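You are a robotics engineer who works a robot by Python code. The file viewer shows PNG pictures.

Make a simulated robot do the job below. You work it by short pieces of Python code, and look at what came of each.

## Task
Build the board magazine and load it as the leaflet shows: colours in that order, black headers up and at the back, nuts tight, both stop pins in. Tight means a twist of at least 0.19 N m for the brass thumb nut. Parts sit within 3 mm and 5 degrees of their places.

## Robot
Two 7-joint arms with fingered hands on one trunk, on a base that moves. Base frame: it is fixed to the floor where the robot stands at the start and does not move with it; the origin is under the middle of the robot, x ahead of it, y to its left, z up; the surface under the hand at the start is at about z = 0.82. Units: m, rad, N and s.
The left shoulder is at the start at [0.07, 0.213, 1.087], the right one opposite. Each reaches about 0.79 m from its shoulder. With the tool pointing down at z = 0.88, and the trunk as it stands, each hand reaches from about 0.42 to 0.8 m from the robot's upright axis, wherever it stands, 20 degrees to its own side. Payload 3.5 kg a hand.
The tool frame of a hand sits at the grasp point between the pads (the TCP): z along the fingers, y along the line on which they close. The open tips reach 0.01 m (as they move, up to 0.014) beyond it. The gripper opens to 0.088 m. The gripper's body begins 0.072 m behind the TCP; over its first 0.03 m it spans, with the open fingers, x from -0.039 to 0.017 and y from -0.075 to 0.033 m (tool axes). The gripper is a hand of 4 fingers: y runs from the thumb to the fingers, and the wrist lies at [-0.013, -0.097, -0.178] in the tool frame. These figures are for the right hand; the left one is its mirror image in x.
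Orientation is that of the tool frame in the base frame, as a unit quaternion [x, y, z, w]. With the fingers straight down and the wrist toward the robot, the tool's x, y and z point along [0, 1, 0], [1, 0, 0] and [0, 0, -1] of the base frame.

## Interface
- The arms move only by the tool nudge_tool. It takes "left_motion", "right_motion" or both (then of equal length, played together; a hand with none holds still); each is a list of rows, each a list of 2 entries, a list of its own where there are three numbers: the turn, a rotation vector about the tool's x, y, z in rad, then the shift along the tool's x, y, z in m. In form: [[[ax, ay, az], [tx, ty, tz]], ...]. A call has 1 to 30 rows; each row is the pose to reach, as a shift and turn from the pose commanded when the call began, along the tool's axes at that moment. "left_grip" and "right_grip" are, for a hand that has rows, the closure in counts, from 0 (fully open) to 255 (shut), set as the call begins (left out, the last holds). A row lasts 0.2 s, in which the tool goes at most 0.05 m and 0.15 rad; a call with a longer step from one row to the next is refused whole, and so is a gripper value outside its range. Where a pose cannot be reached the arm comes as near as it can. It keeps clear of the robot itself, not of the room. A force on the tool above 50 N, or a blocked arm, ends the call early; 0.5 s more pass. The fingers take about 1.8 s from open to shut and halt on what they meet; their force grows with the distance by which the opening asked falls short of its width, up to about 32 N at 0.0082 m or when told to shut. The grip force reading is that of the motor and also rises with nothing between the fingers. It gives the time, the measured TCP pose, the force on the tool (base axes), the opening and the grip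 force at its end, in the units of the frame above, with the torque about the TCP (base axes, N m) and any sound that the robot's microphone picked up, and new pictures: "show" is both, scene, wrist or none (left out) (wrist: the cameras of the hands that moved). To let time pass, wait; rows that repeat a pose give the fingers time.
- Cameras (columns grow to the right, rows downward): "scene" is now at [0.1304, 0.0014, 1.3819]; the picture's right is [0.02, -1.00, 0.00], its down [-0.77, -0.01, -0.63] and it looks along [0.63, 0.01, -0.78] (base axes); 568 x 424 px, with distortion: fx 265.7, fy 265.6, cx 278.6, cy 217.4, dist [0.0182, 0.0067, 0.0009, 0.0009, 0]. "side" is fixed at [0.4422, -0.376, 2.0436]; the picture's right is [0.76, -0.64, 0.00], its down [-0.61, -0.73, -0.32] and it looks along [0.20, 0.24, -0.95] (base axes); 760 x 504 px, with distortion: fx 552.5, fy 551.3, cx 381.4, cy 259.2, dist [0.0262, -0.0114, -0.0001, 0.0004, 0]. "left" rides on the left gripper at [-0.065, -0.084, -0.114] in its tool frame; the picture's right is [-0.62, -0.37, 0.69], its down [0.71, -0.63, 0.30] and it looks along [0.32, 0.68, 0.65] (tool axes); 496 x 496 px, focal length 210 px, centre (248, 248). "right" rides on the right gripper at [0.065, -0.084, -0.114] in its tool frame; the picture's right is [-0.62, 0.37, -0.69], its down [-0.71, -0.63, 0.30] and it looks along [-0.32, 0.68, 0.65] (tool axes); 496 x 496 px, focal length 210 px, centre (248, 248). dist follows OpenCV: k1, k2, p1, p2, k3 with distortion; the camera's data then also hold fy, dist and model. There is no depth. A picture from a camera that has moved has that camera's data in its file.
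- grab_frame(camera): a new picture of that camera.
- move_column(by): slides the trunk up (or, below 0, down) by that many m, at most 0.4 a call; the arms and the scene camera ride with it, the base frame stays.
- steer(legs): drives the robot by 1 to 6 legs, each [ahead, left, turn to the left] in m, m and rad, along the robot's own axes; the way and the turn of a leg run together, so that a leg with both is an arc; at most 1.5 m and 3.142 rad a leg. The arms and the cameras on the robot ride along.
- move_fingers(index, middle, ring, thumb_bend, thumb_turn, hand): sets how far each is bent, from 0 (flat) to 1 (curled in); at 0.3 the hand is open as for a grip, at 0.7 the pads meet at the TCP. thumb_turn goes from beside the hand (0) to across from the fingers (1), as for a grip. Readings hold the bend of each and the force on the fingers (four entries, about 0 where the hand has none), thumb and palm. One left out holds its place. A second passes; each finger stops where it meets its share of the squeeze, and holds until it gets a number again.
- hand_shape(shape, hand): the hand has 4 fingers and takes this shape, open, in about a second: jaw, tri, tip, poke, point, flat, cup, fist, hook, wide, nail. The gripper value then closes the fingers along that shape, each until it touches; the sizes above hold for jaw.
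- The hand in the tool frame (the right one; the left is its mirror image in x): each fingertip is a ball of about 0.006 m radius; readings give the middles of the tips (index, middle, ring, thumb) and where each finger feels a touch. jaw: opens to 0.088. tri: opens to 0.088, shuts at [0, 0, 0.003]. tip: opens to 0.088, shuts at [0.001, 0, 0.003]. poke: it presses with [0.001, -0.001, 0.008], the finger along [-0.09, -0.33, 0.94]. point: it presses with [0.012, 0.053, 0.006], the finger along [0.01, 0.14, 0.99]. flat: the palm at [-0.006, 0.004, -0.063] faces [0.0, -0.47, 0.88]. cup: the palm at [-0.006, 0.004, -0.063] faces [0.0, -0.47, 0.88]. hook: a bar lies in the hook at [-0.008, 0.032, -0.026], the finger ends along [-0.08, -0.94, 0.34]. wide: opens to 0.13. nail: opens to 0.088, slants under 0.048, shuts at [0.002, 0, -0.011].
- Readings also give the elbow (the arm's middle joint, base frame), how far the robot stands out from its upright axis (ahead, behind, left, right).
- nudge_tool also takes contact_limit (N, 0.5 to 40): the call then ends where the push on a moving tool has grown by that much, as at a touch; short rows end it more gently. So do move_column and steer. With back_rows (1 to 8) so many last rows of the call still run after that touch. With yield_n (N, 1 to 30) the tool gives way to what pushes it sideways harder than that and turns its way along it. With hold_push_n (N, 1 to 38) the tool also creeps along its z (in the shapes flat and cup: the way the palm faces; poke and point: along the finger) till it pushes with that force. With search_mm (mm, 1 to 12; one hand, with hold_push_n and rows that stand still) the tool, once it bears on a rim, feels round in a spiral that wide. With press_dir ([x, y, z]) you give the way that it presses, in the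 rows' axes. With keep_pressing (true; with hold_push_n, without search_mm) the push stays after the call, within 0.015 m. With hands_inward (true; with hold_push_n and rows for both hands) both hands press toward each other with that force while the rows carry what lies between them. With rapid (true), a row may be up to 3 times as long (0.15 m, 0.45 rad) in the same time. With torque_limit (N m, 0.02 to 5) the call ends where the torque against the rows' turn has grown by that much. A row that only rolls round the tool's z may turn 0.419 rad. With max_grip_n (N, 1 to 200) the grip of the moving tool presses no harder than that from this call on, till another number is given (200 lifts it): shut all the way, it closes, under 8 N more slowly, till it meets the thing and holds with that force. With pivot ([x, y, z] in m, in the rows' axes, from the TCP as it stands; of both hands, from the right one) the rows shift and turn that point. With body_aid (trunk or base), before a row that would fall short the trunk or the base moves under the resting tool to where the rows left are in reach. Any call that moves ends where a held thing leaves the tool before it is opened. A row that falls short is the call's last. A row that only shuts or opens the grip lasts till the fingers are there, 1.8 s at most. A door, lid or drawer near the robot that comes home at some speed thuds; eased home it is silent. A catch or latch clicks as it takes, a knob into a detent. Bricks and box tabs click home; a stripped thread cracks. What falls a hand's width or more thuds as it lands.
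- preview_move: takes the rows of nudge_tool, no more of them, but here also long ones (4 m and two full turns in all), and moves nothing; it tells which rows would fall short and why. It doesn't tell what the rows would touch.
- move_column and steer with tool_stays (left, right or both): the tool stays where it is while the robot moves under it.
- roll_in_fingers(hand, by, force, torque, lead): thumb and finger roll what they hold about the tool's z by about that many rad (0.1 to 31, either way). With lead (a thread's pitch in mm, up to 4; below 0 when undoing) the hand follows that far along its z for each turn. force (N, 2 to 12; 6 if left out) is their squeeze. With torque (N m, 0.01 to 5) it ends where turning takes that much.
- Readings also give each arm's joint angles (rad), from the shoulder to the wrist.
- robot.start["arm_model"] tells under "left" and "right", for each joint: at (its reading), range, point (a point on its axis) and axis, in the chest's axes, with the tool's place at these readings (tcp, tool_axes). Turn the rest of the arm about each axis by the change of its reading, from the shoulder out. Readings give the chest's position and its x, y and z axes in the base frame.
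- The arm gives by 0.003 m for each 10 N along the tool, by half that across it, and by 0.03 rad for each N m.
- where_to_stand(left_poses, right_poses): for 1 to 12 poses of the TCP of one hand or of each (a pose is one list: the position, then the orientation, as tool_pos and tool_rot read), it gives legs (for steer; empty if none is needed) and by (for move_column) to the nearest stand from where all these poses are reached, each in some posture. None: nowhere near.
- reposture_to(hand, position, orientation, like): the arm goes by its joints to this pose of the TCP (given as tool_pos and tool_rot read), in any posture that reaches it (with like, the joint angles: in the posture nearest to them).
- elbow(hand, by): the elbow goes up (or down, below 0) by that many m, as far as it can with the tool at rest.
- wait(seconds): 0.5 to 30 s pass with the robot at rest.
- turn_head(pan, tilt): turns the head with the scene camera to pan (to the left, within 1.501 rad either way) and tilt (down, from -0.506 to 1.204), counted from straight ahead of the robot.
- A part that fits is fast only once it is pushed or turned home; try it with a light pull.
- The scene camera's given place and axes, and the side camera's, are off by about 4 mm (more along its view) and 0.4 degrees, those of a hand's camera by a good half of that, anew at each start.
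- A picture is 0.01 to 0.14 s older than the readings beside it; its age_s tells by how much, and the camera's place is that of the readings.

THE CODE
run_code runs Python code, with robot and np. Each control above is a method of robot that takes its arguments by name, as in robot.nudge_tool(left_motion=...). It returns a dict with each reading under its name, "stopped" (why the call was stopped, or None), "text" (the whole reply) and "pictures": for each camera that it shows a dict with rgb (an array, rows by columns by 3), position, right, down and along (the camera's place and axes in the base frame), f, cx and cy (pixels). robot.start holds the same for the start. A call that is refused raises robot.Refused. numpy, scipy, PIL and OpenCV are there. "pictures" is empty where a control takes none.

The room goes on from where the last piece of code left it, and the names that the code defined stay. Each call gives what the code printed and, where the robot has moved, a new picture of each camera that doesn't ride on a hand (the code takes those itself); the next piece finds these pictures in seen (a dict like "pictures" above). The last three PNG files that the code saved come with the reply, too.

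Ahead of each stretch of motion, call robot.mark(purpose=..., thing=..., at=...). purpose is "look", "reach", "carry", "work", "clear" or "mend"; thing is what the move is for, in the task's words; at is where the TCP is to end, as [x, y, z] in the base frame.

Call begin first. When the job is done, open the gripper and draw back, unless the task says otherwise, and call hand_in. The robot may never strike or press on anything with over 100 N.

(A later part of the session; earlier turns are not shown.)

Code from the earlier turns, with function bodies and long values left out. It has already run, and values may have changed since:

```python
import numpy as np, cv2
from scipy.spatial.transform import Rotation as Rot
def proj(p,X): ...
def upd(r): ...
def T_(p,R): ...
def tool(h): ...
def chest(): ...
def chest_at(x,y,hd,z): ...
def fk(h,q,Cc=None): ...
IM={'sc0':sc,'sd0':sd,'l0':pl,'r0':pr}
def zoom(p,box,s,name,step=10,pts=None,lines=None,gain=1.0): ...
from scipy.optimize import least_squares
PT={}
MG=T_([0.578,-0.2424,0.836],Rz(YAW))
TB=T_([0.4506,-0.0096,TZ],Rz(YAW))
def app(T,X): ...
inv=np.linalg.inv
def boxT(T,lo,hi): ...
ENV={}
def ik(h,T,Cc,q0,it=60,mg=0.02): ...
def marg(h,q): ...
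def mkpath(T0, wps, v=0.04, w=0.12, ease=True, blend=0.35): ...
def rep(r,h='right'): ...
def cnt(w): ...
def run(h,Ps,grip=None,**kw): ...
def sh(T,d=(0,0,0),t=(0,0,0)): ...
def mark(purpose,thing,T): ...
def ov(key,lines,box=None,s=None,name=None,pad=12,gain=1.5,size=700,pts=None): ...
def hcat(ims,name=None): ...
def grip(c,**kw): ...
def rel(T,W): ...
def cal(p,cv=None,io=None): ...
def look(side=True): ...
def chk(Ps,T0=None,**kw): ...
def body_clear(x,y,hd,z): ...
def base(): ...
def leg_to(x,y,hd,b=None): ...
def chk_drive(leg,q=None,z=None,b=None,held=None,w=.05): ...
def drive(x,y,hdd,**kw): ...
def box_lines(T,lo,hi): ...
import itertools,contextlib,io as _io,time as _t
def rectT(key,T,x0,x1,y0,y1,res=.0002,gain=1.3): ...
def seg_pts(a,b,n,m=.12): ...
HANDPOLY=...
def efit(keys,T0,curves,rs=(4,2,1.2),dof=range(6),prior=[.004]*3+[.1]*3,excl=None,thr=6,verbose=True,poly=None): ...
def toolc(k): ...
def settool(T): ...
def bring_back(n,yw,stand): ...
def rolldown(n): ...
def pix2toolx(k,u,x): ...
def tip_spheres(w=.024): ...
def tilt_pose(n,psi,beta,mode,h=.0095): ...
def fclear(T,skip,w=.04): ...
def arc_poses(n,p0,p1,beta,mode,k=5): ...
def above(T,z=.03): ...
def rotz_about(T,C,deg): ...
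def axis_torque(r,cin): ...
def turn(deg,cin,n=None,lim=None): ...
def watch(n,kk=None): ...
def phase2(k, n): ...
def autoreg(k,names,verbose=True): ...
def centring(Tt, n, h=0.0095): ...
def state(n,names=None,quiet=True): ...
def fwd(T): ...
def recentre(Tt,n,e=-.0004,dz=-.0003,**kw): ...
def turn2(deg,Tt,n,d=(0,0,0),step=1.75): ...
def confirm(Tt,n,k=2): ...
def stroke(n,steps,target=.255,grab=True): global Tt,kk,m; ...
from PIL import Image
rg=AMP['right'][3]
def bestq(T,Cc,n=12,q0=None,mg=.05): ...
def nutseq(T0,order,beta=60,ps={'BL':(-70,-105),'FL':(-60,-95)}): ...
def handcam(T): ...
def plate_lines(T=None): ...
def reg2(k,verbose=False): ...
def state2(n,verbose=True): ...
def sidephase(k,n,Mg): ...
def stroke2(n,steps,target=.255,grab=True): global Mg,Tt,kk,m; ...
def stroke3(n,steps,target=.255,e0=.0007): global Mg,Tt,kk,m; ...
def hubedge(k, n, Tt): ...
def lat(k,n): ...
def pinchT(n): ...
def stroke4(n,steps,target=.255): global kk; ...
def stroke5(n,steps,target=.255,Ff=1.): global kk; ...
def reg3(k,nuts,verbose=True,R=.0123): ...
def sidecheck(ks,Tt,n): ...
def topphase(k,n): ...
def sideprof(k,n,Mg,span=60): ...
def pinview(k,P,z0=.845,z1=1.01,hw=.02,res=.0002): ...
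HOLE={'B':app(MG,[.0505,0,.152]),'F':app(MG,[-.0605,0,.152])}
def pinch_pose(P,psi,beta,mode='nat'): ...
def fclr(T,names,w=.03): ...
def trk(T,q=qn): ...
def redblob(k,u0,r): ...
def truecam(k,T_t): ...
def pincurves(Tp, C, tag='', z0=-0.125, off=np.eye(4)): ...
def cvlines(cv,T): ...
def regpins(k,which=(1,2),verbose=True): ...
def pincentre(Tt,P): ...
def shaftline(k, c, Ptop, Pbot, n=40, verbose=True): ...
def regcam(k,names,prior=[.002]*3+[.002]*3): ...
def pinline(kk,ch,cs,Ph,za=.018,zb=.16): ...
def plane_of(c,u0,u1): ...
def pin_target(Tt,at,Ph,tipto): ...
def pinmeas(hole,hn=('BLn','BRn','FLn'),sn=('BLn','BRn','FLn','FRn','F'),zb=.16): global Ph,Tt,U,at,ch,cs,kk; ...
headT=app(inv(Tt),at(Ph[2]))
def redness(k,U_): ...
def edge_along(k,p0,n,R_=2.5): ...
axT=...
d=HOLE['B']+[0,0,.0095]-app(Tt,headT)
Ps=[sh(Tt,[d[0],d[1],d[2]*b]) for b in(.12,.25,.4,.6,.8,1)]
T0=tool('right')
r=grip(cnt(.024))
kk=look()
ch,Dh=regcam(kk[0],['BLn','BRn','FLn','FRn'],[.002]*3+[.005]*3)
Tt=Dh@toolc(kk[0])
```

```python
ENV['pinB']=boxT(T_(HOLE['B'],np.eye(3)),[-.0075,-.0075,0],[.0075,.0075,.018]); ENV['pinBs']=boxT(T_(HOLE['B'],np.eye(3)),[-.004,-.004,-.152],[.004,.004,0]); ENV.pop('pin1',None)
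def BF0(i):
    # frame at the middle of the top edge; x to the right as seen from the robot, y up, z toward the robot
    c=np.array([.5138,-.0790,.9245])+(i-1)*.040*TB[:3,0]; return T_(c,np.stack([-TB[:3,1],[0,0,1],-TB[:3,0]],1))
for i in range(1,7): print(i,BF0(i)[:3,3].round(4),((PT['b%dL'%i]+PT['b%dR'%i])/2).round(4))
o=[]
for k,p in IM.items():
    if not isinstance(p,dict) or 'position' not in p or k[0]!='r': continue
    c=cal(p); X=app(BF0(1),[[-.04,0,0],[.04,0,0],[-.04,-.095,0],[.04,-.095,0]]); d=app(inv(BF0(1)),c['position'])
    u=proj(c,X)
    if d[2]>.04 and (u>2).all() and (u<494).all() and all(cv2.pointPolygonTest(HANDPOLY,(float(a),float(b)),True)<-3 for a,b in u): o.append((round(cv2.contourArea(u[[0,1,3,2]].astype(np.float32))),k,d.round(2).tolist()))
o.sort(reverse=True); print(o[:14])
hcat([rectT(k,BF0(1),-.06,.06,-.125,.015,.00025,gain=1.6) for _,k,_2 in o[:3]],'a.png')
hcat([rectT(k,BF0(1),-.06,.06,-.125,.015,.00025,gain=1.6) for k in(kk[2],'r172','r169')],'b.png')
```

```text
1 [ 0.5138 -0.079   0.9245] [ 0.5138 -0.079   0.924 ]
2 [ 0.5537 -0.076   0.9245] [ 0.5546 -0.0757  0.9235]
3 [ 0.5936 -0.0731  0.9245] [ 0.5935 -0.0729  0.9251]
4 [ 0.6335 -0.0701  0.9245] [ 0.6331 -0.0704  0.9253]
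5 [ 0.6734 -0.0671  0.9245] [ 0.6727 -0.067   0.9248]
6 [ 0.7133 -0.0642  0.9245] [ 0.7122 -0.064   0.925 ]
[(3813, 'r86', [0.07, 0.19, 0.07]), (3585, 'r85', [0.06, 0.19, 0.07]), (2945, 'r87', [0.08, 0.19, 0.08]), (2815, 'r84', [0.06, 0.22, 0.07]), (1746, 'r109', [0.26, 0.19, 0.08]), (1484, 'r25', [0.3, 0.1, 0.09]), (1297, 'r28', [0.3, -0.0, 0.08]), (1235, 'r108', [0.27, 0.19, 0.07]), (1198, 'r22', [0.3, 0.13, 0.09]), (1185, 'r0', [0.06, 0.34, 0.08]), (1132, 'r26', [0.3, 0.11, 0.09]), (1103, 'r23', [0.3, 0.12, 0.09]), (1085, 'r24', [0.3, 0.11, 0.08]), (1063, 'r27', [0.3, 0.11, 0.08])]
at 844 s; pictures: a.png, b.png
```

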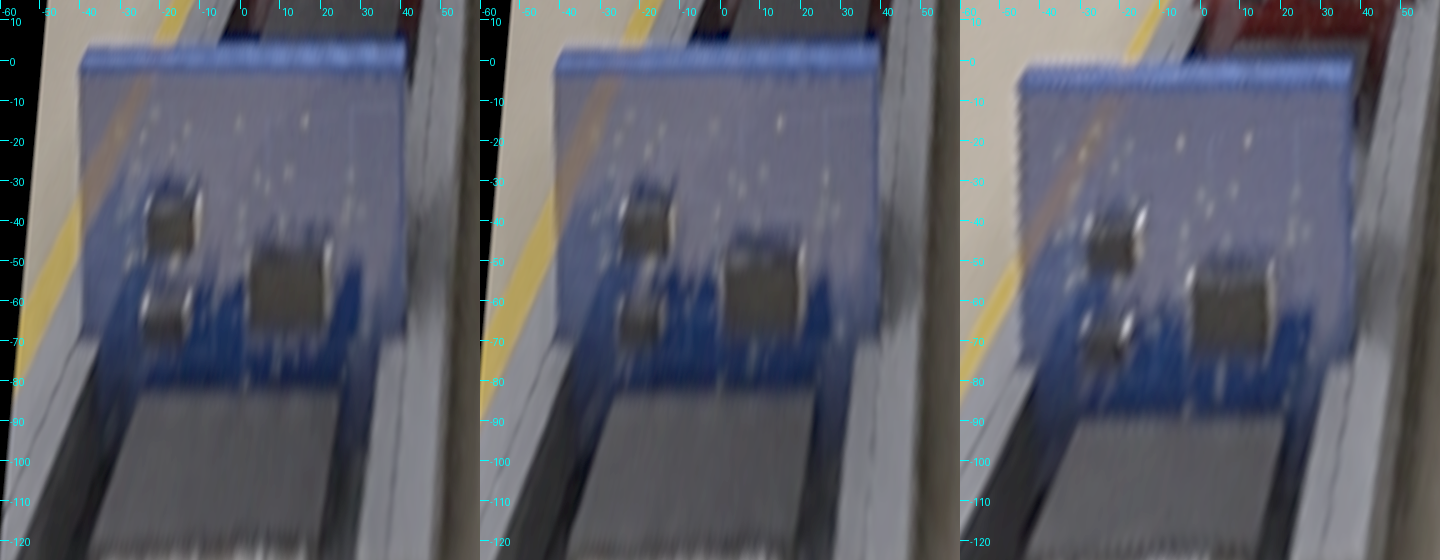

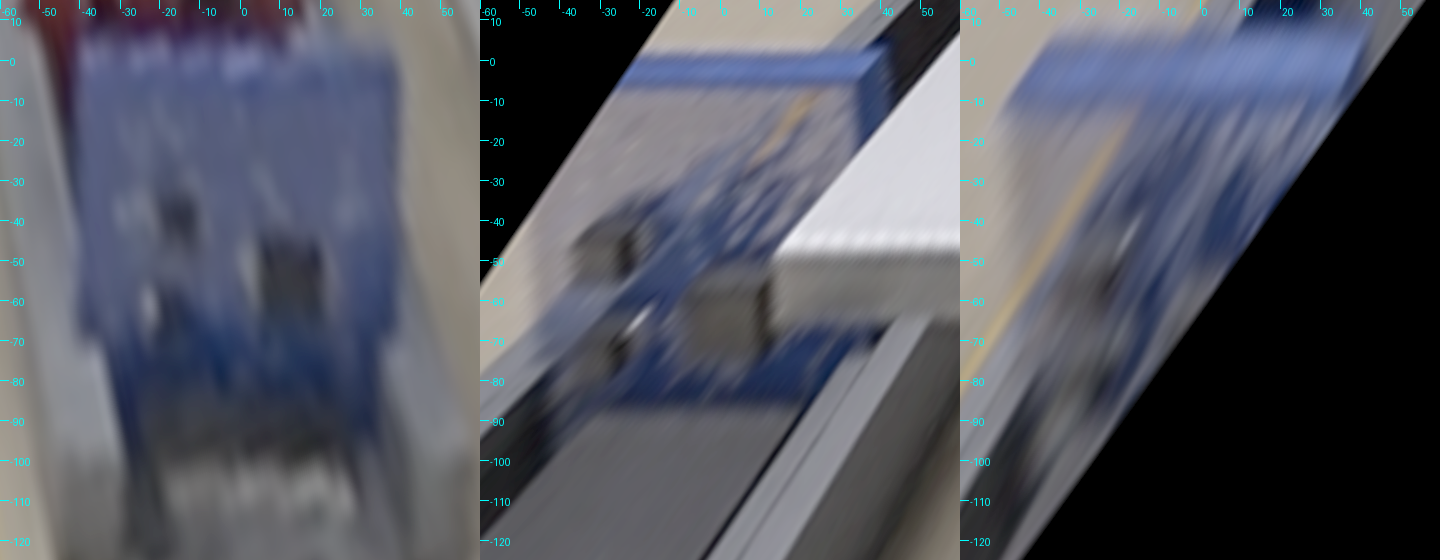

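```python
def Brack(i):
    # board frame: origin mid of the free (top/front) edge, x toward the header end, z the chip side
    c=BF0(i)[:3,3]; a=np.array([0,0,-1.]); n=-TB[:3,0]; return T_(c,np.stack([a,np.cross(n,a),n],1))
def Bmag(j,x=-.054): return MG@T_([x,0,.012+.024*(j-1)],np.eye(3))
def Gb(g,depth=.011,side=0):
    g=np.radians(g); z=np.array([np.cos(g),np.sin(g),0]); y=np.array([0,0,-1.]); R=np.stack([np.cross(y,z),y,z],1); return T_(np.array([depth,side,0])-R@np.array([0,0,.003]),R)
def maxmarg(T,Cc,seeds):
    best=(-1,None)
    for qs in seeds:
        q,e=ik('right',T,Cc,qs,60,.02)
        if e>1e-3: continue
        for g in(.1,.2,.3,.45):
            q2,e=ik('right',T,Cc,np.clip(q,rg[:,0]+g,rg[:,1]-g),40,g)
            if e>1e-3: break
            q=q2
        if marg('right',q)>best[0]: best=(marg('right',q),q)
    return best
seedP=[np.array([.3,.2,-.3,1.6,0,0,2.4]),np.array([.5,.0,.3,1.4,.5,.5,2.4]),np.array([.3,.5,-.6,1.4,-.5,-.5,2.4])]; seedM=[np.array([1.5,1.2,0,1.8,0,0,-2.4]),np.array([2.,1.5,0,1.8,-.5,.5,-2.4])]
import time; t0=time.time()
for st,z in(((0.055,0.038,13.8),1.267),((0.055,0.038,13.8),1.15),((0.0,0.0,0),1.2),((-0.05,0.0,0),1.15)):
    Cc=chest_at(st[0],st[1],np.radians(st[2]),z); print(st,z)
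    for g in(-40,-20,0,20,40):
        o=[]
        for sd in(seedP,seedM):
            r_=[maxmarg(Bmag(j,x)@Gb(g),Cc,sd) for j,x in((1,-.15),(6,-.15),(6,-.06))]; o.append(([round(a,2) for a,_ in r_],None if r_[1][1] is None else r_[1][1].round(1).tolist()))
        pk=[round(maxmarg(Brack(i)@Gb(g),Cc,[np.array([1.6,.3,.3,1.5,0,0,0])])[0],2) for i in(1,6)]
        print('  g',g,o,'pick',pk)
print(time.time()-t0)
```

```text
(0.055, 0.038, 13.8) 1.267
  g -40 [([0.27, -1, 0.25], None), ([0.1, -1, 0.2], None)] pick [0.45, 1.01]
  g -20 [([0.21, -1, 0.16], None), ([0.3, -1, 0.1], None)] pick [0.3, 0.87]
  g 0 [([0.45, 0.03, 0.2], [2.2, 1.6, -0.7, 2.5, -1.3, 0.6, 0.8]), ([0.2, 0.02, 0.2], [1.5, 0.1, -0.4, 2.5, 0.4, 2.0, -2.4])] pick [0.3, 0.62]
  g 20 [([0.45, 0.16, 0.3], [2.1, 1.2, -0.8, 2.3, -1.3, 0.2, 1.1]), ([0.02, -1, -1], None)] pick [0.3, 0.45]
  g 40 [([0.45, 0.3, 0.46], [2.3, 1.1, -1.0, 2.1, -1.2, -0.1, 1.2]), ([-1, -1, -1], None)] pick [0.1, 0.3]
(0.055, 0.038, 13.8) 1.15
  g -40 [([0.03, -1, -1], None), ([-1, -1, -1], None)] pick [0.2, 0.89]
  g -20 [([-1, -1, -1], None), ([-1, -1, -1], None)] pick [0.09, 0.77]
  g 0 [([0.04, -1, -1], None), ([0.03, -1, -1], None)] pick [0.1, 0.63]
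  g 20 [([0.18, -1, 0.1], None), ([-1, -1, -1], None)] pick [0.15, 0.45]
  g 40 [([0.3, 0.1, 0.3], [2.5, 0.7, -1.4, 2.4, -1.4, -0.3, 1.3]), ([-1, -1, -1], None)] pick [0.2, 0.3]
(0.0, 0.0, 0) 1.2
  g -40 [([0.27, 0.04, 0.2], [0.9, 0.9, 1.7, 2.4, -0.2, 2.0, 1.6]), ([0.1, 0.14, 0.3], [2.1, -0.3, 0.5, 2.3, 1.2, 0.5, -1.7])] pick [0.63, 0.53]
  g -20 [([0.37, 0.02, -1], [1.3, 1.1, 1.0, 2.5, -0.5, 1.6, 1.5]), ([0.1, 0.03, 0.35], [2.0, -0.2, 0.3, 2.5, 1.3, 1.0, -1.7])] pick [0.57, 0.45]
  g 0 [([0.3, -1, 0.3], None), ([0.1, -1, -1], None)] pick [0.45, 0.21]
  g 20 [([0.45, 0.1, 0.4], [2.1, 0.4, -0.6, 2.4, -1.4, 0.5, 1.6]), ([0.1, -1, -1], None)] pick [0.3, -1]
  g 40 [([0.46, 0.3, 0.62], [2.2, 0.5, -0.6, 2.2, -1.2, 0.1, 1.6]), ([-1, -1, -1], None)] pick [0.02, -1]
(-0.05, 0.0, 0) 1.15
  g -40 [([0.27, 0.02, -1], [0.7, 0.8, 2.1, 2.3, -0.2, 2.0, 1.3]), ([0.24, 0.26, 0.3], [2.3, -0.1, 0.4, 2.2, 1.1, 0.4, -2.0])] pick [0.77, -1]
  g -20 [([0.35, -1, 0.02], None), ([0.37, 0.12, 0.3], [2.3, 0.1, 0.4, 2.4, 0.9, 0.8, -2.4])] pick [0.64, -1]
  g 0 [([0.34, 0.08, 0.45], [2.4, 0.0, -0.4, 2.4, -0.7, 0.9, 2.6]), ([-1, -1, -1], None)] pick [0.45, -1]
  g 20 [([0.45, 0.2, 0.51], [2.3, 0.3, -0.5, 2.3, -1.0, 0.4, 2.0]), ([0.02, -1, -1], None)] pick [0.3, -1]
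  g 40 [([0.46, 0.42, 0.67], [2.4, 0.4, -0.5, 2.1, -1.0, -0.0, 1.8]), ([-1, -1, -1], None)] pick [0.1, -1]
17.698781490325928
at 844 s; pictures: none, as the robot has not moved
```

```python
def poses_for(g): return [Brack(1)@Gb(g),above(Brack(2)@Gb(g),.11),Brack(6)@Gb(g),above(Brack(6)@Gb(g),.08),Bmag(1,-.15)@Gb(g),Bmag(6,-.15)@Gb(g),Bmag(6,-.06)@Gb(g)]
def optstand(g,st0,seeds,fix=None,z=1.267):
    Ts=poses_for(g); Cc=chest_at(*st0,z); Q=np.array([ik('right',T,Cc,s,80,.05)[0] for T,s in zip(Ts,seeds)])
    def f(x):
        st=x[:3]; Cc=chest_at(*st,z); o=[(st-st0)*([.3,.3,.1] if fix is None else 100),[max(0,st[1]-.14)*30]]
        for T,q in zip(Ts,x[3:].reshape(-1,7)):
            Tf=fk('right',q,Cc)[0]; o+=[(Tf[:3,3]-T[:3,3])*300,Rot.from_matrix(Tf[:3,:3]@T[:3,:3].T).as_rotvec()*100,np.exp(-np.minimum(q-rg[:,0],rg[:,1]-q)/.2)]
        return np.concatenate(o)
    n=len(Ts); Sp=np.zeros((4+13*n,3+7*n)); Sp[:,:3]=1
    for i in range(n): Sp[4+13*i:17+13*i,3+7*i:10+7*i]=1
    s=least_squares(f,np.concatenate([st0,Q.ravel()]),jac_sparsity=Sp,max_nfev=60,tr_solver='lsmr',tr_options={'atol':1e-10,'btol':1e-10}); Q=s.x[3:].reshape(-1,7)
    print('g',g,'stand',s.x[:2].round(3),round(np.degrees(s.x[2]),1),'cost %.2f'%s.cost,[round(marg('right',q),2) for q in Q]); return s.x[:3],Q
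sp=np.array([1.6,.3,.3,1.5,0,0,0]); si=np.array([2.1,.6,-.6,2.2,-1.1,.3,1.6]); sm=np.array([2.2,0,.4,2.3,1,.6,-2.]); t0=time.time(); OS={}
for g,sd in((0,si),(15,si),(30,si),(45,si),(-20,sm),(-40,sm)):
    OS[g]=optstand(g,np.array([.03,.06,0]),[sp]*4+[sd]*3); print(OS[g][1][[0,2,4,5]].round(2).tolist())
print(time.time()-t0)
```

```text
g 0 stand [-0.012  0.14 ] 3.1 cost 0.02 [0.63, 0.64, 0.56, 0.6, 0.59, 0.41, 0.66]
[[2.05, 0.37, 0.13, 1.88, 0.07, 0.46, -0.37], [1.57, 0.16, 0.3, 0.62, 0.14, -0.3, -0.37], [1.31, 1.12, 0.32, 1.7, -0.87, 0.48, 1.63], [2.19, 1.04, -0.47, 2.1, -0.87, 0.51, 1.67]]
g 15 stand [-0.029  0.14 ] 8.8 cost 0.02 [0.61, 0.63, 0.56, 0.59, 0.6, 0.56, 0.66]
[[2.02, 0.36, 0.24, 1.9, 0.48, 0.56, -0.26], [1.58, 0.15, 0.27, 0.66, 0.38, -0.19, -0.47], [1.24, 1.27, 0.38, 1.55, -0.86, 0.12, 1.57], [2.37, 1.12, -0.73, 1.94, -0.91, 0.15, 1.62]]
g 30 stand [-0.034  0.118] 14.1 cost 0.03 [0.59, 0.62, 0.49, 0.54, 0.53, 0.48, 0.61]
[[1.93, 0.19, 0.28, 1.87, 0.88, 0.54, 0.03], [1.54, 0.09, 0.22, 0.62, 0.63, -0.11, -0.52], [1.12, 1.33, 0.42, 1.41, -0.94, -0.14, 1.54], [2.45, 1.17, -0.9, 1.81, -0.99, -0.12, 1.56]]
g 45 stand [-0.04   0.129] 15.1 cost 0.05 [0.39, 0.45, 0.52, 0.55, 0.47, 0.48, 0.61]
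[[1.81, -0.01, 0.22, 1.75, 1.07, 0.42, 0.13], [1.13, 0.33, 1.91, 0.56, 0.3, 1.05, -2.27], [0.81, 1.3, 0.74, 1.07, -0.99, -0.5, 1.6], [2.44, 1.26, -0.85, 1.53, -0.98, -0.47, 1.57]]
g -20 stand [-0.065  0.03 ] 18.6 cost 0.09 [0.68, 0.61, 0.42, 0.75, 0.52, 0.22, 0.47]
[[2.03, 0.64, 0.05, 1.84, -0.21, 0.39, -0.32], [1.44, 0.41, 0.42, 0.45, -0.11, -0.42, -0.13], [1.4, 0.15, -0.04, 1.87, 0.95, 1.17, -1.9], [1.78, 0.12, -0.12, 2.3, 0.99, 1.21, -1.82]]
g -40 stand [-0.057  0.052] 23.4 cost 0.09 [0.76, 0.49, 0.4, 0.76, 0.46, 0.24, 0.53]
[[1.97, 1.04, -0.04, 1.75, -0.6, 0.12, -0.49], [1.22, 0.71, 1.07, 0.44, -0.13, -0.61, -0.43], [1.38, 0.09, -0.07, 1.85, 1.01, 0.79, -1.53], [1.77, 0.09, -0.12, 2.28, 1.02, 0.84, -1.51]]
16.883249282836914
at 844 s; pictures: none, as the robot has not moved
```

```python
SB=(-0.012,0.13,4.); CcB=chest_at(SB[0],SB[1],np.radians(SB[2]),1.267); print(body_clear(SB[0],SB[1],np.radians(SB[2]),1.267))
GB=Gb(0,.012,0)
BL_,BW=.100,.040
bpts=np.array([[x,y,0] for x in np.linspace(0,BL_,6) for y in(-BW,0,BW)]+[[x,y,.013] for x in(.084,BL_) for y in(-.025,.025)])
heldB=app(inv(GB),bpts)
def rot_between(Ta,Tb,frac,sign):
    rv=Rot.from_matrix(Tb[:3,:3]@Ta[:3,:3].T).as_rotvec(); ang=np.linalg.norm(rv); ax=rv/ang
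    if ax@sign<0: ax=-ax; ang=2*np.pi-ang
    return Rot.from_rotvec(ax*ang*frac).as_matrix()@Ta[:3,:3]
AX=np.array([-1,0,1.])
def carry_path(T0,j,G=None,lift=.108,xend=-.153):
    G=GB if G is None else G; E=Bmag(j,xend)@G; U_=above(T0,lift); F_=Bmag(j,-.19)@G
    for sgn in(AX,-AX):
        Rm=rot_between(U_,E,.5,sgn)
        if (-Rm[:,1])[1]>0: break
    R_=lambda f:rot_between(U_,E,f,sgn)
    p1=np.array([min(T0[0,3]-.05,.50),-.115,1.035]); p2=np.array([.405,-.20,max(.99,E[2,3]+.04)]); p3=F_[:3,3]+[0,0,.012]
    return mkpath(T0,[U_,T_(p1,R_(.3)),T_(p2,R_(.72)),T_(p3,R_(1)),E],v=.04,w=.13)
for i,j in((3,1),(2,2),(6,6),(1,3)):
    G0=Brack(i)@GB; q,e=ik('right',G0,CcB,np.array([2.0,.35,.15,1.7,.07,.4,-.37]),80,.1)
    Ps=carry_path(G0,j); print(i,j); chk(Ps,T0=G0,q=q,Cc=CcB,w=.004,held=heldB,skip=('brd%d'%i,'rack'))
```

```text
[(0.081, 'wallL', 'upper'), ('col', 0.496)]
3 1
87 rows; ik err 0.0002; margin 0.00; q [ 2.96  1.86 -0.87  1.78 -0.44  0.32  1.22] elbow [ 0.089 -0.354  1.161] 
   [(0.004, 'brd2*', 'held', 15), (0.004, 'plate*', 'held', 64), (0.007, 'brd1*', 'held', 24), (0.01, 'table*', 'held', 0), (0.011, 'stackL*', 'held', 86), (0.011, 'stackR*', 'held', 86)]
2 2
87 rows; ik err 0.0002; margin 0.00; q [ 2.96  1.77 -0.88  1.87 -0.45  0.36  1.26] elbow [ 0.094 -0.362  1.185] 
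   [(0.001, 'plate*', 'held', 65), (0.005, 'brd1*', 'held', 19), (0.01, 'table*', 'held', 0), (0.011, 'stackL*', 'held', 86), (0.011, 'stackR*', 'held', 86), (0.019, 'rodFL*', 'held', 86)]
6 6
87 rows; ik err 0.0002; margin 0.00; q [ 2.96  1.41 -0.88  2.16 -0.46  0.46  1.46] elbow [ 0.113 -0.37   1.289] 
   [(-0.003, 'plate*', 'held', 84), (0.002, 'brd5*', 'held', 10), (0.005, 'brd3*', 'held', 19), (0.005, 'brd4*', 'held', 15), (0.007, 'brd2*', 'held', 24), (0.01, 'table*', 'held', 0)]
1 3
87 rows; ik err 0.0002; margin 0.00; q [ 2.96  1.68 -0.88  1.95 -0.45  0.39  1.31] elbow [ 0.099 -0.367  1.209] 
   [(0.0, 'plate*', 'held', 65), (0.01, 'table*', 'held', 0), (0.011, 'stackL*', 'held', 86), (0.011, 'stackR*', 'held', 86), (0.019, 'rodFL*', 'held', 86), (0.019, 'rodFR*', 'held', 86)]
at 844 s; pictures: none, as the robot has not moved
```

```python
bpts=np.array([[x,y,0] for x in np.linspace(0,BL_,6) for y in(-BW,0,BW)]+[[x,y,.009] for x in(.084,BL_) for y in(-.025,.025)]); heldB=app(inv(GB),bpts)
def carry_path(T0,j,G=None,lift=.115,xend=-.153,v=.04,w=.13):
    G=GB if G is None else G; E=Bmag(j,xend)@G; U_=above(T0,lift); F_=Bmag(j,-.192)@G; ztop=.912+.122
    for sgn in(AX,-AX):
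        Rm=rot_between(U_,E,.5,sgn)
        if (-Rm[:,1])[1]>0: break
    R_=lambda f:rot_between(U_,E,f,sgn)
    p1=np.array([min(T0[0,3]-.06,.49),-.10,ztop+.004]); p2=np.array([.395,-.175,max(.97,E[2,3]+.035)]); p3=F_[:3,3]+[0,0,.004]
    U_[2,3]=ztop
    return mkpath(T0,[U_,T_(p1,R_(.27)),T_(p2,R_(.68)),T_(p3,R_(1)),E],v=v,w=w)
for i,j in((3,1),(2,2),(6,6),(1,3),(5,5)):
    G0=Brack(i)@GB; q,e=ik('right',G0,CcB,np.array([2.0,.35,.15,1.7,.07,.4,-.37]),80,.1)
    Ps=carry_path(G0,j); print(i,j); chk(Ps,T0=G0,q=q,Cc=CcB,w=.004,held=heldB,skip=('brd%d'%i,'rack','table','stackL','stackR','rodFL','rodFR'))
# retreat + drive
leg=leg_to(SB[0],SB[1],np.radians(SB[2])); Cc=chest(); pre=above(Brack(3)@GB,.05)
Tret=above(tool('right'),.06); q=chk([Tret],skip=('pinB','pinBs'),nofing=True); Tend=chk_drive(leg,q=q)
Ps=mkpath(Tend,[above(pre,.06),pre]); chk(Ps,T0=Tend,q=q,Cc=CcB,w=.02)
```

```text
3 1
87 rows; ik err 0.0002; margin 0.07; q [ 2.9   1.87 -0.78  1.78 -0.41  0.31  1.2 ] elbow [ 0.084 -0.353  1.158] 
   [(0.012, 'base*', 'held', 86), (0.012, 'brd1*', 'held', 21), (0.012, 'brd2*', 'held', 15), (0.022, 'brd2', 'finger', 0), (0.022, 'brd4', 'finger', 0), (0.036, 'plate*', 'held', 64)]
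2 2
87 rows; ik err 0.0002; margin 0.09; q [ 2.87  1.79 -0.77  1.87 -0.42  0.35  1.25] elbow [ 0.088 -0.361  1.182] 
   [(0.011, 'brd1*', 'held', 18), (0.022, 'brd1', 'finger', 0), (0.022, 'brd3', 'finger', 0), (0.031, 'plate*', 'held', 65), (0.036, 'base*', 'held', 86), (0.038, 'brd3*', 'held', 0)]
6 6
87 rows; ik err 0.0002; margin 0.00; q [ 2.96  1.41 -0.88  2.16 -0.46  0.46  1.46] elbow [ 0.113 -0.37   1.289] 
   [(0.001, 'plate*', 'held', 83), (0.011, 'brd5*', 'held', 10), (0.012, 'brd2*', 'held', 22), (0.012, 'brd3*', 'held', 19), (0.012, 'brd4*', 'held', 15), (0.013, 'brd1*', 'held', 26)]
1 3
87 rows; ik err 0.0002; margin 0.09; q [ 2.88  1.69 -0.79  1.95 -0.44  0.39  1.3 ] elbow [ 0.096 -0.367  1.208] 
   [(0.022, 'brd2', 'finger', 0), (0.026, 'plate*', 'held', 65), (0.038, 'brd2*', 'held', 0), (0.049, 'nutFL*', 'held', 65), (0.053, 'base*', 'held', 0), (0.055, 'brd3', 'finger', 0)]
5 5
87 rows; ik err 0.0002; margin 0.02; q [ 2.95  1.5  -0.87  2.09 -0.46  0.44  1.41] elbow [ 0.109 -0.372  1.262] 
   [(0.009, 'plate*', 'held', 67), (0.012, 'brd2*', 'held', 20), (0.012, 'brd3*', 'held', 16), (0.013, 'brd1*', 'held', 25), (0.013, 'brd4*', 'held', 10), (0.022, 'brd4', 'finger', 0)]
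3 rows; ik err 0.0000; margin 0.43; q [ 2.53  0.52 -0.6   1.94 -0.69  0.02 -1.71] elbow [ 0.368 -0.269  1.457] 
   [(0.045, 'handle', 'hand', 0), (0.059, 'nutBL', 'hand', 0), (0.059, 'nutBR', 'hand', 0), (0.061, 'rodBL', 'hand', 0), (0.064, 'nutFR', 'hand', 0)]
drive [-0.052  0.101 -0.171] [(0.045, 'handle', 'finger'), (0.046, 'nutFL', 'finger'), (0.083, 'wallL', 'upper', 'L'), (0.42, 'column')] end tcp [ 0.5038 -0.2421  1.0605]
36 rows; ik err 0.0002; margin 0.44; q [ 2.1   0.18  0.04  1.63  0.01  0.17 -0.19] elbow [ 0.338 -0.112  1.391] 
   [(0.033, 'brd3', 'finger', 35), (0.033, 'nutFL', 'finger', 13), (0.036, 'brd2', 'finger', 35), (0.037, 'brd4', 'finger', 35), (0.037, 'rodFL', 'finger', 12), (0.043, 'nutBL', 'finger', 16)]
at 844 s; pictures: none, as the robot has not moved
```

```python
T0=tool('right'); Taft=above(Brack(3)@GB,.105); Tbef=chest_at(*base(),1.267)@inv(CcB)@Taft if len(np.ravel(base()))==3 else None
print(base(),Tbef[:3,3])
Ps=mkpath(T0,[above(T0,.05),above(Tbef,.03),Tbef]); q=chk(Ps,skip=('pinB','pinBs'),w=.024,nofing=True); print([fclr(T,['handle','nutBL','nutBR','pinB','pin2','leaflet'],.024) for T in Ps]); chk_drive(leg,q=q,w=.088)
mark('reach','green board (first)',Brack(3)@GB)
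r=run('right',Ps)
r=rep(robot.hand_shape(shape='tri',hand='right')); print(r['right_fingertips'])
r=drive(*SB)
kk=look(); Image.fromarray(IM[kk[0]]['rgb']).resize((992,992),Image.BICUBIC).save('a.png')
```

```text
[0.0552 0.0382 0.241 ] [ 0.6865 -0.0587  1.0205]
36 rows; ik err 0.0002; margin 0.48; q [ 2.27  0.17  0.02  1.7   0.03  0.08 -0.17] elbow [ 0.42  -0.143  1.431] 
   [(0.031, 'handle', 'hand', 0), (0.045, 'nutBL', 'hand', 0), (0.046, 'nutBR', 'hand', 0), (0.047, 'rodBL', 'hand', 0), (0.052, 'nutFR', 'hand', 0), (0.08, 'nutFL', 'hand', 4)]
[(0.003, 'pinB'), (0.027, 'pinB'), (0.034, 'pinB'), (0.038, 'nutBL'), (0.041, 'nutBL'), (0.045, 'nutBL'), (0.057, 'nutBL'), (0.073, 'nutBL'), (0.09, 'nutBL'), (0.109, 'nutBL'), (0.12, 'nutBL'), (0.114, 'leaflet')]
drive [-0.052  0.101 -0.171] [(0.083, 'wallL', 'upper', 'L'), (0.084, 'leaflet', 'finger'), (0.084, 'plate', 'finger'), (0.087, 'brd4', 'finger'), (0.087, 'brd6', 'finger')] end tcp [ 0.5926 -0.074   1.0221]
t 846.6 stopped: None | pos [0.6857, -0.0576, 1.0201] F [0.3, -0.6, 0.9] M [0.01, 0.02, 0.03] w 0.0223 ff 0.0
  q [2.278, 0.164, 0.003, 1.731, 0.01, 0.106, -0.168] elbow [0.4166, -0.1401, 1.4364] chest [0.0584, 0.0412, 1.2675] fingers [0.0, 0.0, 0.1, 0.0, 0.0, 0.0]
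  extra {"right joints allow a turn about the tool's z of": [2.269, -1.92]}
  err mm [-0.822   1.1413 -0.4   ] deg [ 0.1101 -0.2313  0.0712]
t 847.5 stopped: None | pos [0.6836, -0.058, 1.0193] F [-0.4, 0.5, -0.2] M [0.02, 0.03, -0.03] w 0.0804 ff 0.1
  q [2.279, 0.164, 0.005, 1.731, 0.012, 0.105, -0.166] elbow [0.4166, -0.1401, 1.4364] chest [0.0579, 0.0415, 1.2675] fingers [0.1, 0.0, 0.0, 0.0, 0.0, 0.0]
[[0.0068, 0.0484, 0.0027], [-0.0081, 0.0461, 0.0038], [-0.0208, -0.0064, -0.0471], [0.0002, -0.0503, 0.0006]]
t 849.4 stopped: None | pos [0.5931, -0.0677, 1.0217] F [0.3, 0.1, -0.9] M [0.01, 0.03, -0.01] w 0.088 ff 0.0
  q [2.278, 0.164, 0.005, 1.73, 0.012, 0.101, -0.166] elbow [0.3164, -0.1047, 1.4354] chest [-0.01, 0.1346, 1.268] fingers [0.0, 0.0, 0.0, 0.1, 0.0, 0.0]
  base [-0.0139, 0.1302, 0.074] 4.2398876839680915
at 849 s; pictures: scene, side, a.png
```

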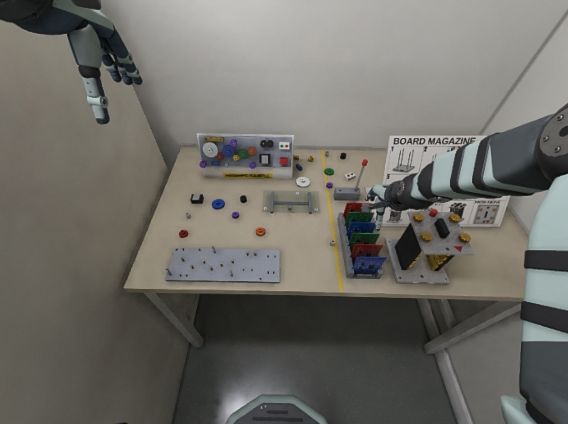

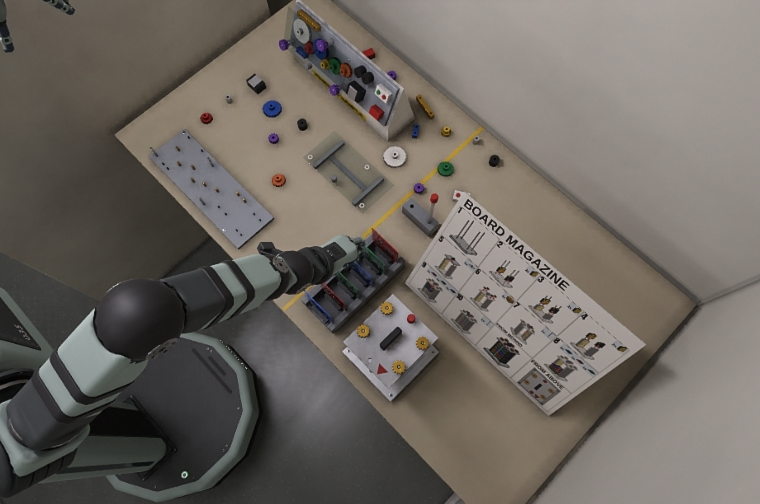

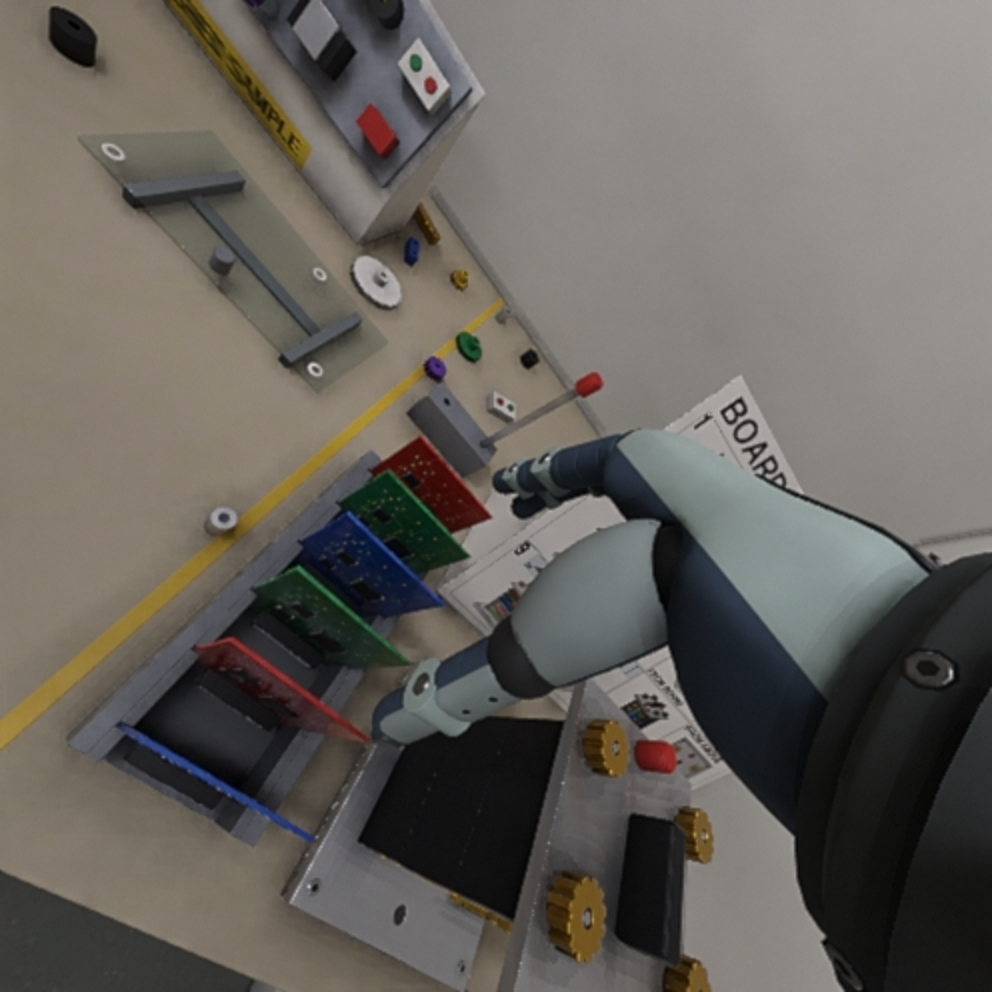

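```python
ch,Dh=regcam(kk[0],['BLn','FLn','bF','sFL','sFR'],[.003]*3+[.005]*3); Tt=Dh@toolc(kk[0]); print('true - reading',((Tt[:3,3]-tool('right')[:3,3])*1000).round(1))
def bl(B,th=.0008): return box_lines(B,[0,-BW,-th],[BL_,BW,th])
def ovc(k,c,lines,box,s,gain=1.5,name=None): return hcat([zoom(IM[k],box,s,None,gain=gain),zoom(IM[k],box,s,None,lines=[proj(c,l) for l in lines],gain=gain)],name)
ovc(kk[0],ch,[app(Brack(i),[[.02,-BW,z],[0,-BW,z],[0,BW,z],[.06,BW,z]]) for i in range(1,7) for z in(-.0008,.0008)],(50,205,255,430),4,name='a.png')
```

```text
res px {'r178BLn': (0.0, -0.0), 'r178FLn': (0.0, -0.0), 'r178bF': (0.2, 0.4), 'r178sFL': (-0.0, -0.1), 'r178sFR': (-0.3, -0.1)} sd [0.21 0.7  0.59 2.49 1.7  2.5 ]
pos mm [ 0.06  1.12 -0.45] rot deg [-0.11 -0.03  0.15]
true - reading [ 0.3  0.5 -0.5]
at 849 s; pictures: a.png
```

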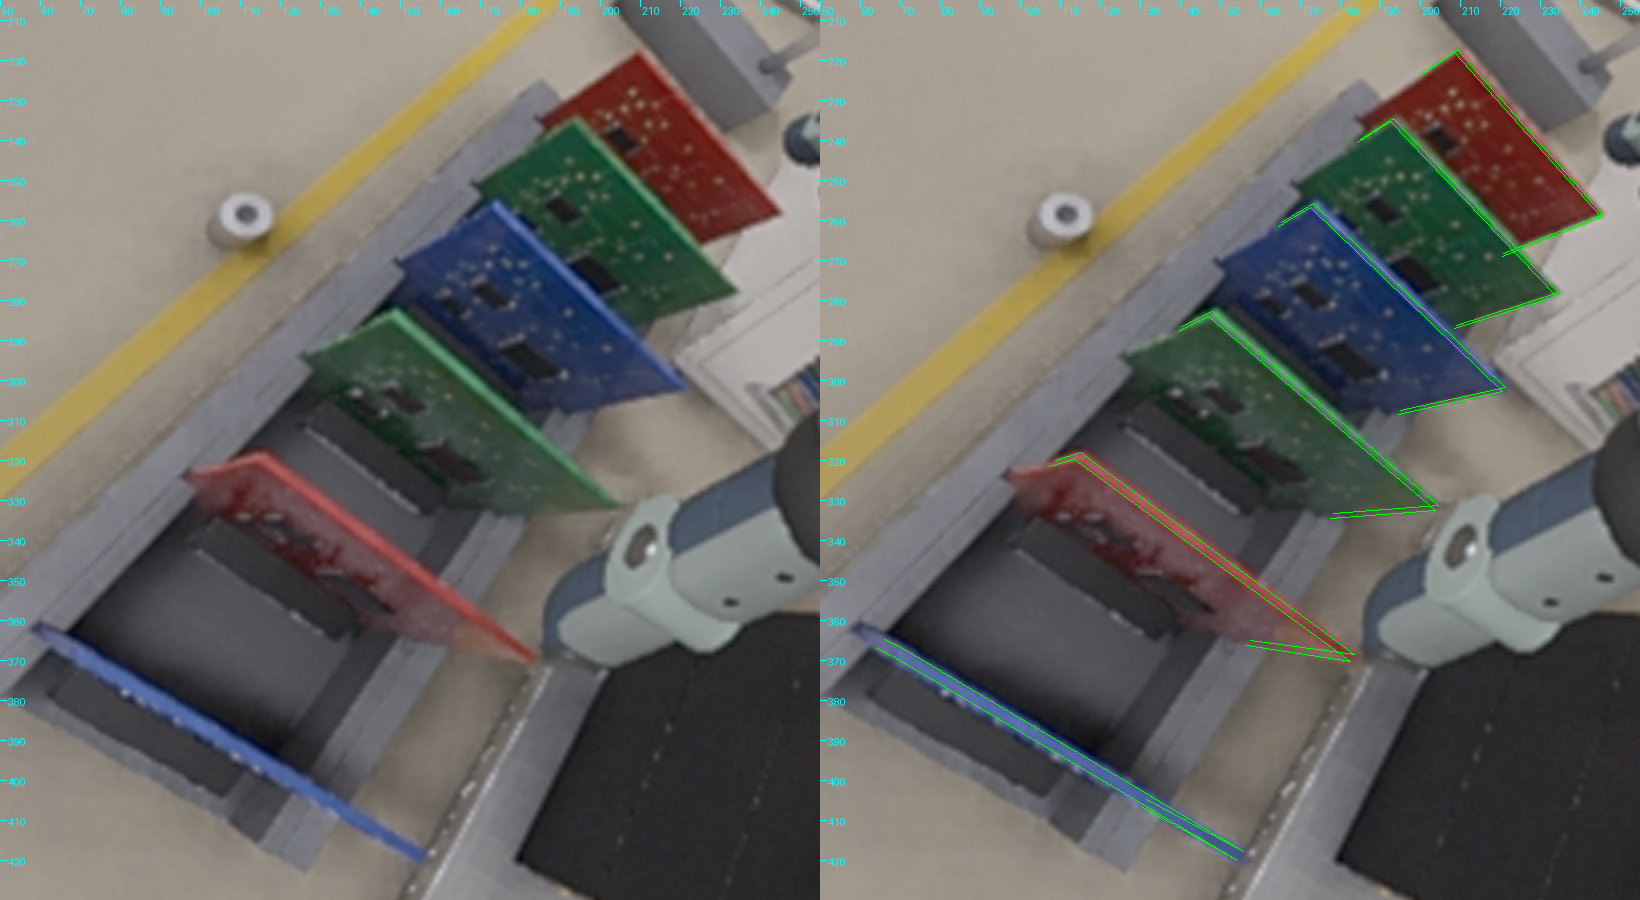

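```python
G0=Brack(3)@GB; settool(Tt); mark('reach','green board (first)',G0)
A_=above(G0,.034); Ps=[interpT(Tt,A_,a) for a in(.06,.18,.34,.52,.70,.86,1.)] if 'interpT' in globals() else None
def interpT(A,B,t):
    rv=Rot.from_matrix(A[:3,:3].T@B[:3,:3]).as_rotvec(); return T_(A[:3,3]*(1-t)+B[:3,3]*t,A[:3,:3]@Rot.from_rotvec(rv*t).as_matrix())
Ps=[interpT(Tt,A_,a) for a in(.06,.18,.34,.52,.70,.86,1.)]+[above(G0,z) for z in(.025,.016,.008,.002,0)]
r=run('right',Ps,grip=cnt(.018)); print(r['right_fingertips'])
kk=look(); Image.fromarray(IM[kk[0]]['rgb']).resize((992,992),Image.BICUBIC).save('a.png')
```

```text
t 852.0 stopped: None | pos [0.5934, -0.0752, 0.914] F [-0.3, 0.7, 1.4] M [0.0, 0.0, 0.01] w 0.0182 ff 0.1
  q [1.972, 0.18, 0.012, 1.58, -0.035, 0.255, -0.19] elbow [0.354, -0.104, 1.3548] chest [-0.0074, 0.133, 1.2675] fingers [0.1, 0.0, 0.1, 0.0, 0.1, 0.0]
  extra {"right joints allow a turn about the tool's z of": [1.571, -1.571]}
  err mm [-0.18   -2.1287 -1.5   ] deg [-0.162  -0.006   0.2081]
[[0.0078, 0.0145, 0.0027], [-0.0068, 0.0151, 0.0023], [-0.0213, -0.0061, -0.046], [0.0003, -0.0154, 0.0024]]
at 852 s; pictures: scene, side, a.png
```

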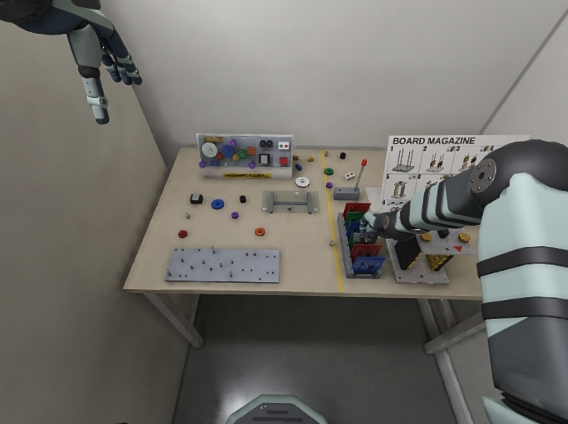

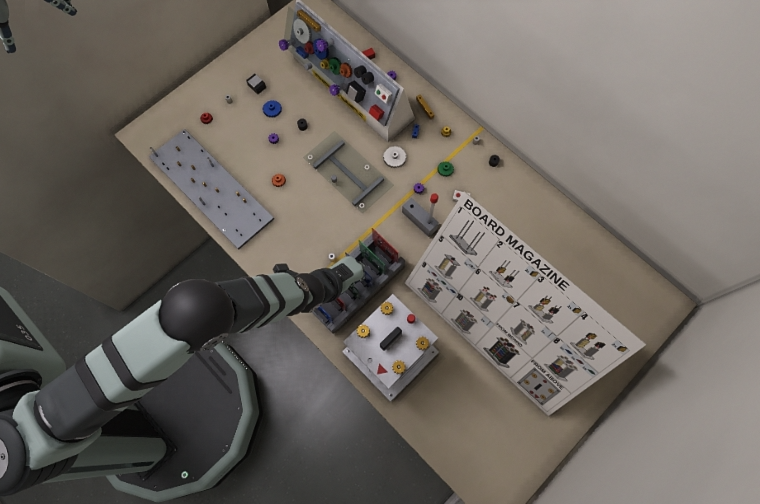

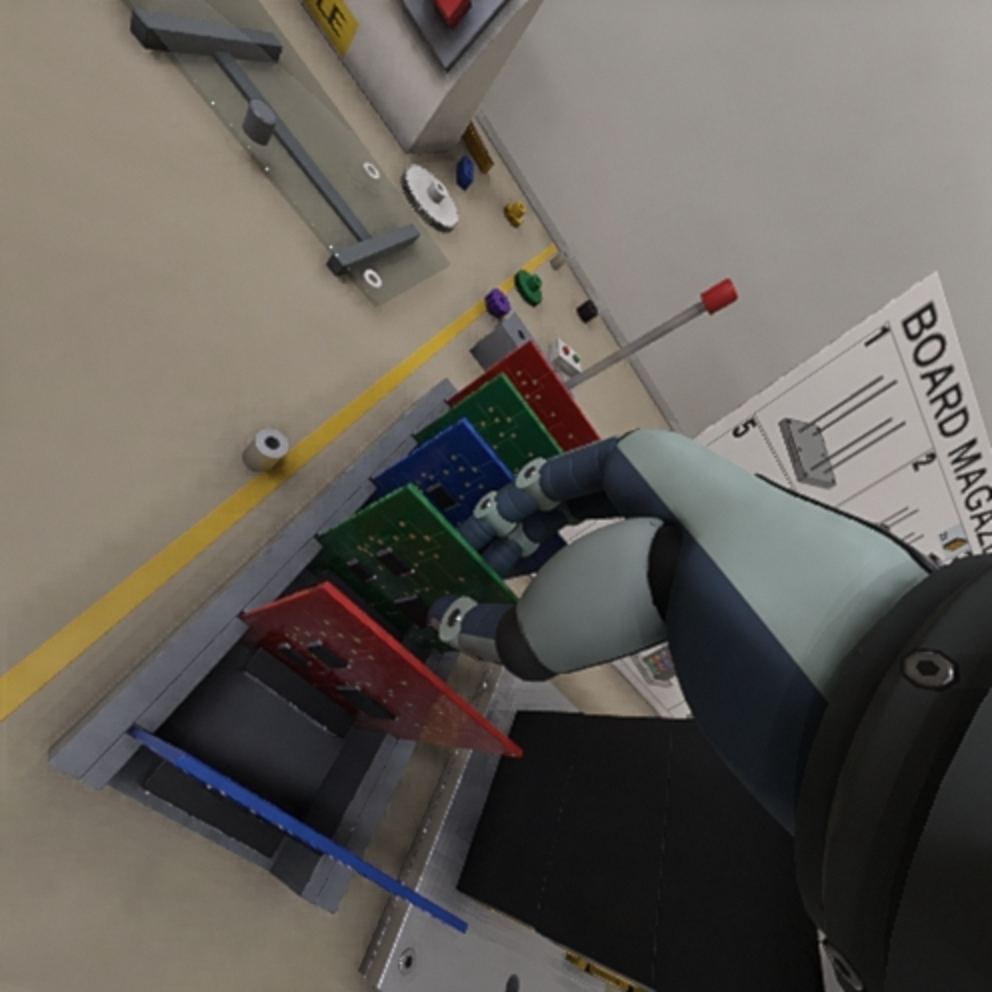

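```python
HP2=np.array([[214,305],[222,296],[228,272],[236,250],[262,226],[315,212],[345,215],[400,250],[496,275],[496,496],[410,496],[398,415],[345,355],[335,330],[275,345],[245,335],[215,322]],np.float32)
INRACK=[1,2,3,4,5,6]
def regrack(k,i0,verbose=False):
    F0=Brack(i0); cv={}; C=cal(IM[k])['position']
    for i in INRACK:
        E=inv(F0)@Brack(i); zc=app(inv(Brack(i)),C)[2]; z=-.0008 if zc>0 else .0008
        for nm,a,b,n in(('t',[0,-BW,z],[0,BW,z],12),('l',[0,-BW,z],[.06,-BW,z],8))+((('r',[0,BW,-z],[.04,BW,-z],6),) if i==min(INRACK) or (i<=i0 and abs(zc)>.02) else ()):
            if nm!='t' and abs(zc)<.02: continue
            X,D=seg_pts(a,b,n,.08); cv[nm+str(i)]=(app(E,X),D@E[:3,:3].T)
    Fg=efit([k],F0,cv,rs=(4,2,1.2),prior=[.002]*3+[.005]*3,verbose=verbose,poly=HP2); return F0@inv(Fg)@toolc(k),cvlines(cv,Fg)
Tt,L=regrack(kk[0],3,True); print('tool relative to the wanted grasp (tool axes):'); rel(Tt,G0)
ov(kk[0],L,box=(55,160,315,480),s=3,name='a.png')
```

```text
r179 {'t1': (12, 0.06, 0.23), 't2': (12, -0.07, 0.11), 'l2': (7, 0.11, 0.25), 'r2': (6, -0.21, 0.28), 't3': (3, 0.11, 0.11), 'l3': (7, -0.36, 0.44), 't4': (4, 0.3, 0.3), 'l4': (8, -0.18, 0.62), 't5': (6, 0.8, 0.8), 'l5': (8, 0.35, 0.58), 't6': (9, -0.36, 0.36), 'l6': (8, 0.06, 0.15)}
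sd [0.16 0.15 0.05 1.09 2.08 3.34]
tool relative to the wanted grasp (tool axes):
pos mm [-2.51  1.04  2.61] rot deg [-0.37  0.06 -0.26]
r179 box (55, 160, 315, 480) s 3
at 852 s; pictures: a.png
```

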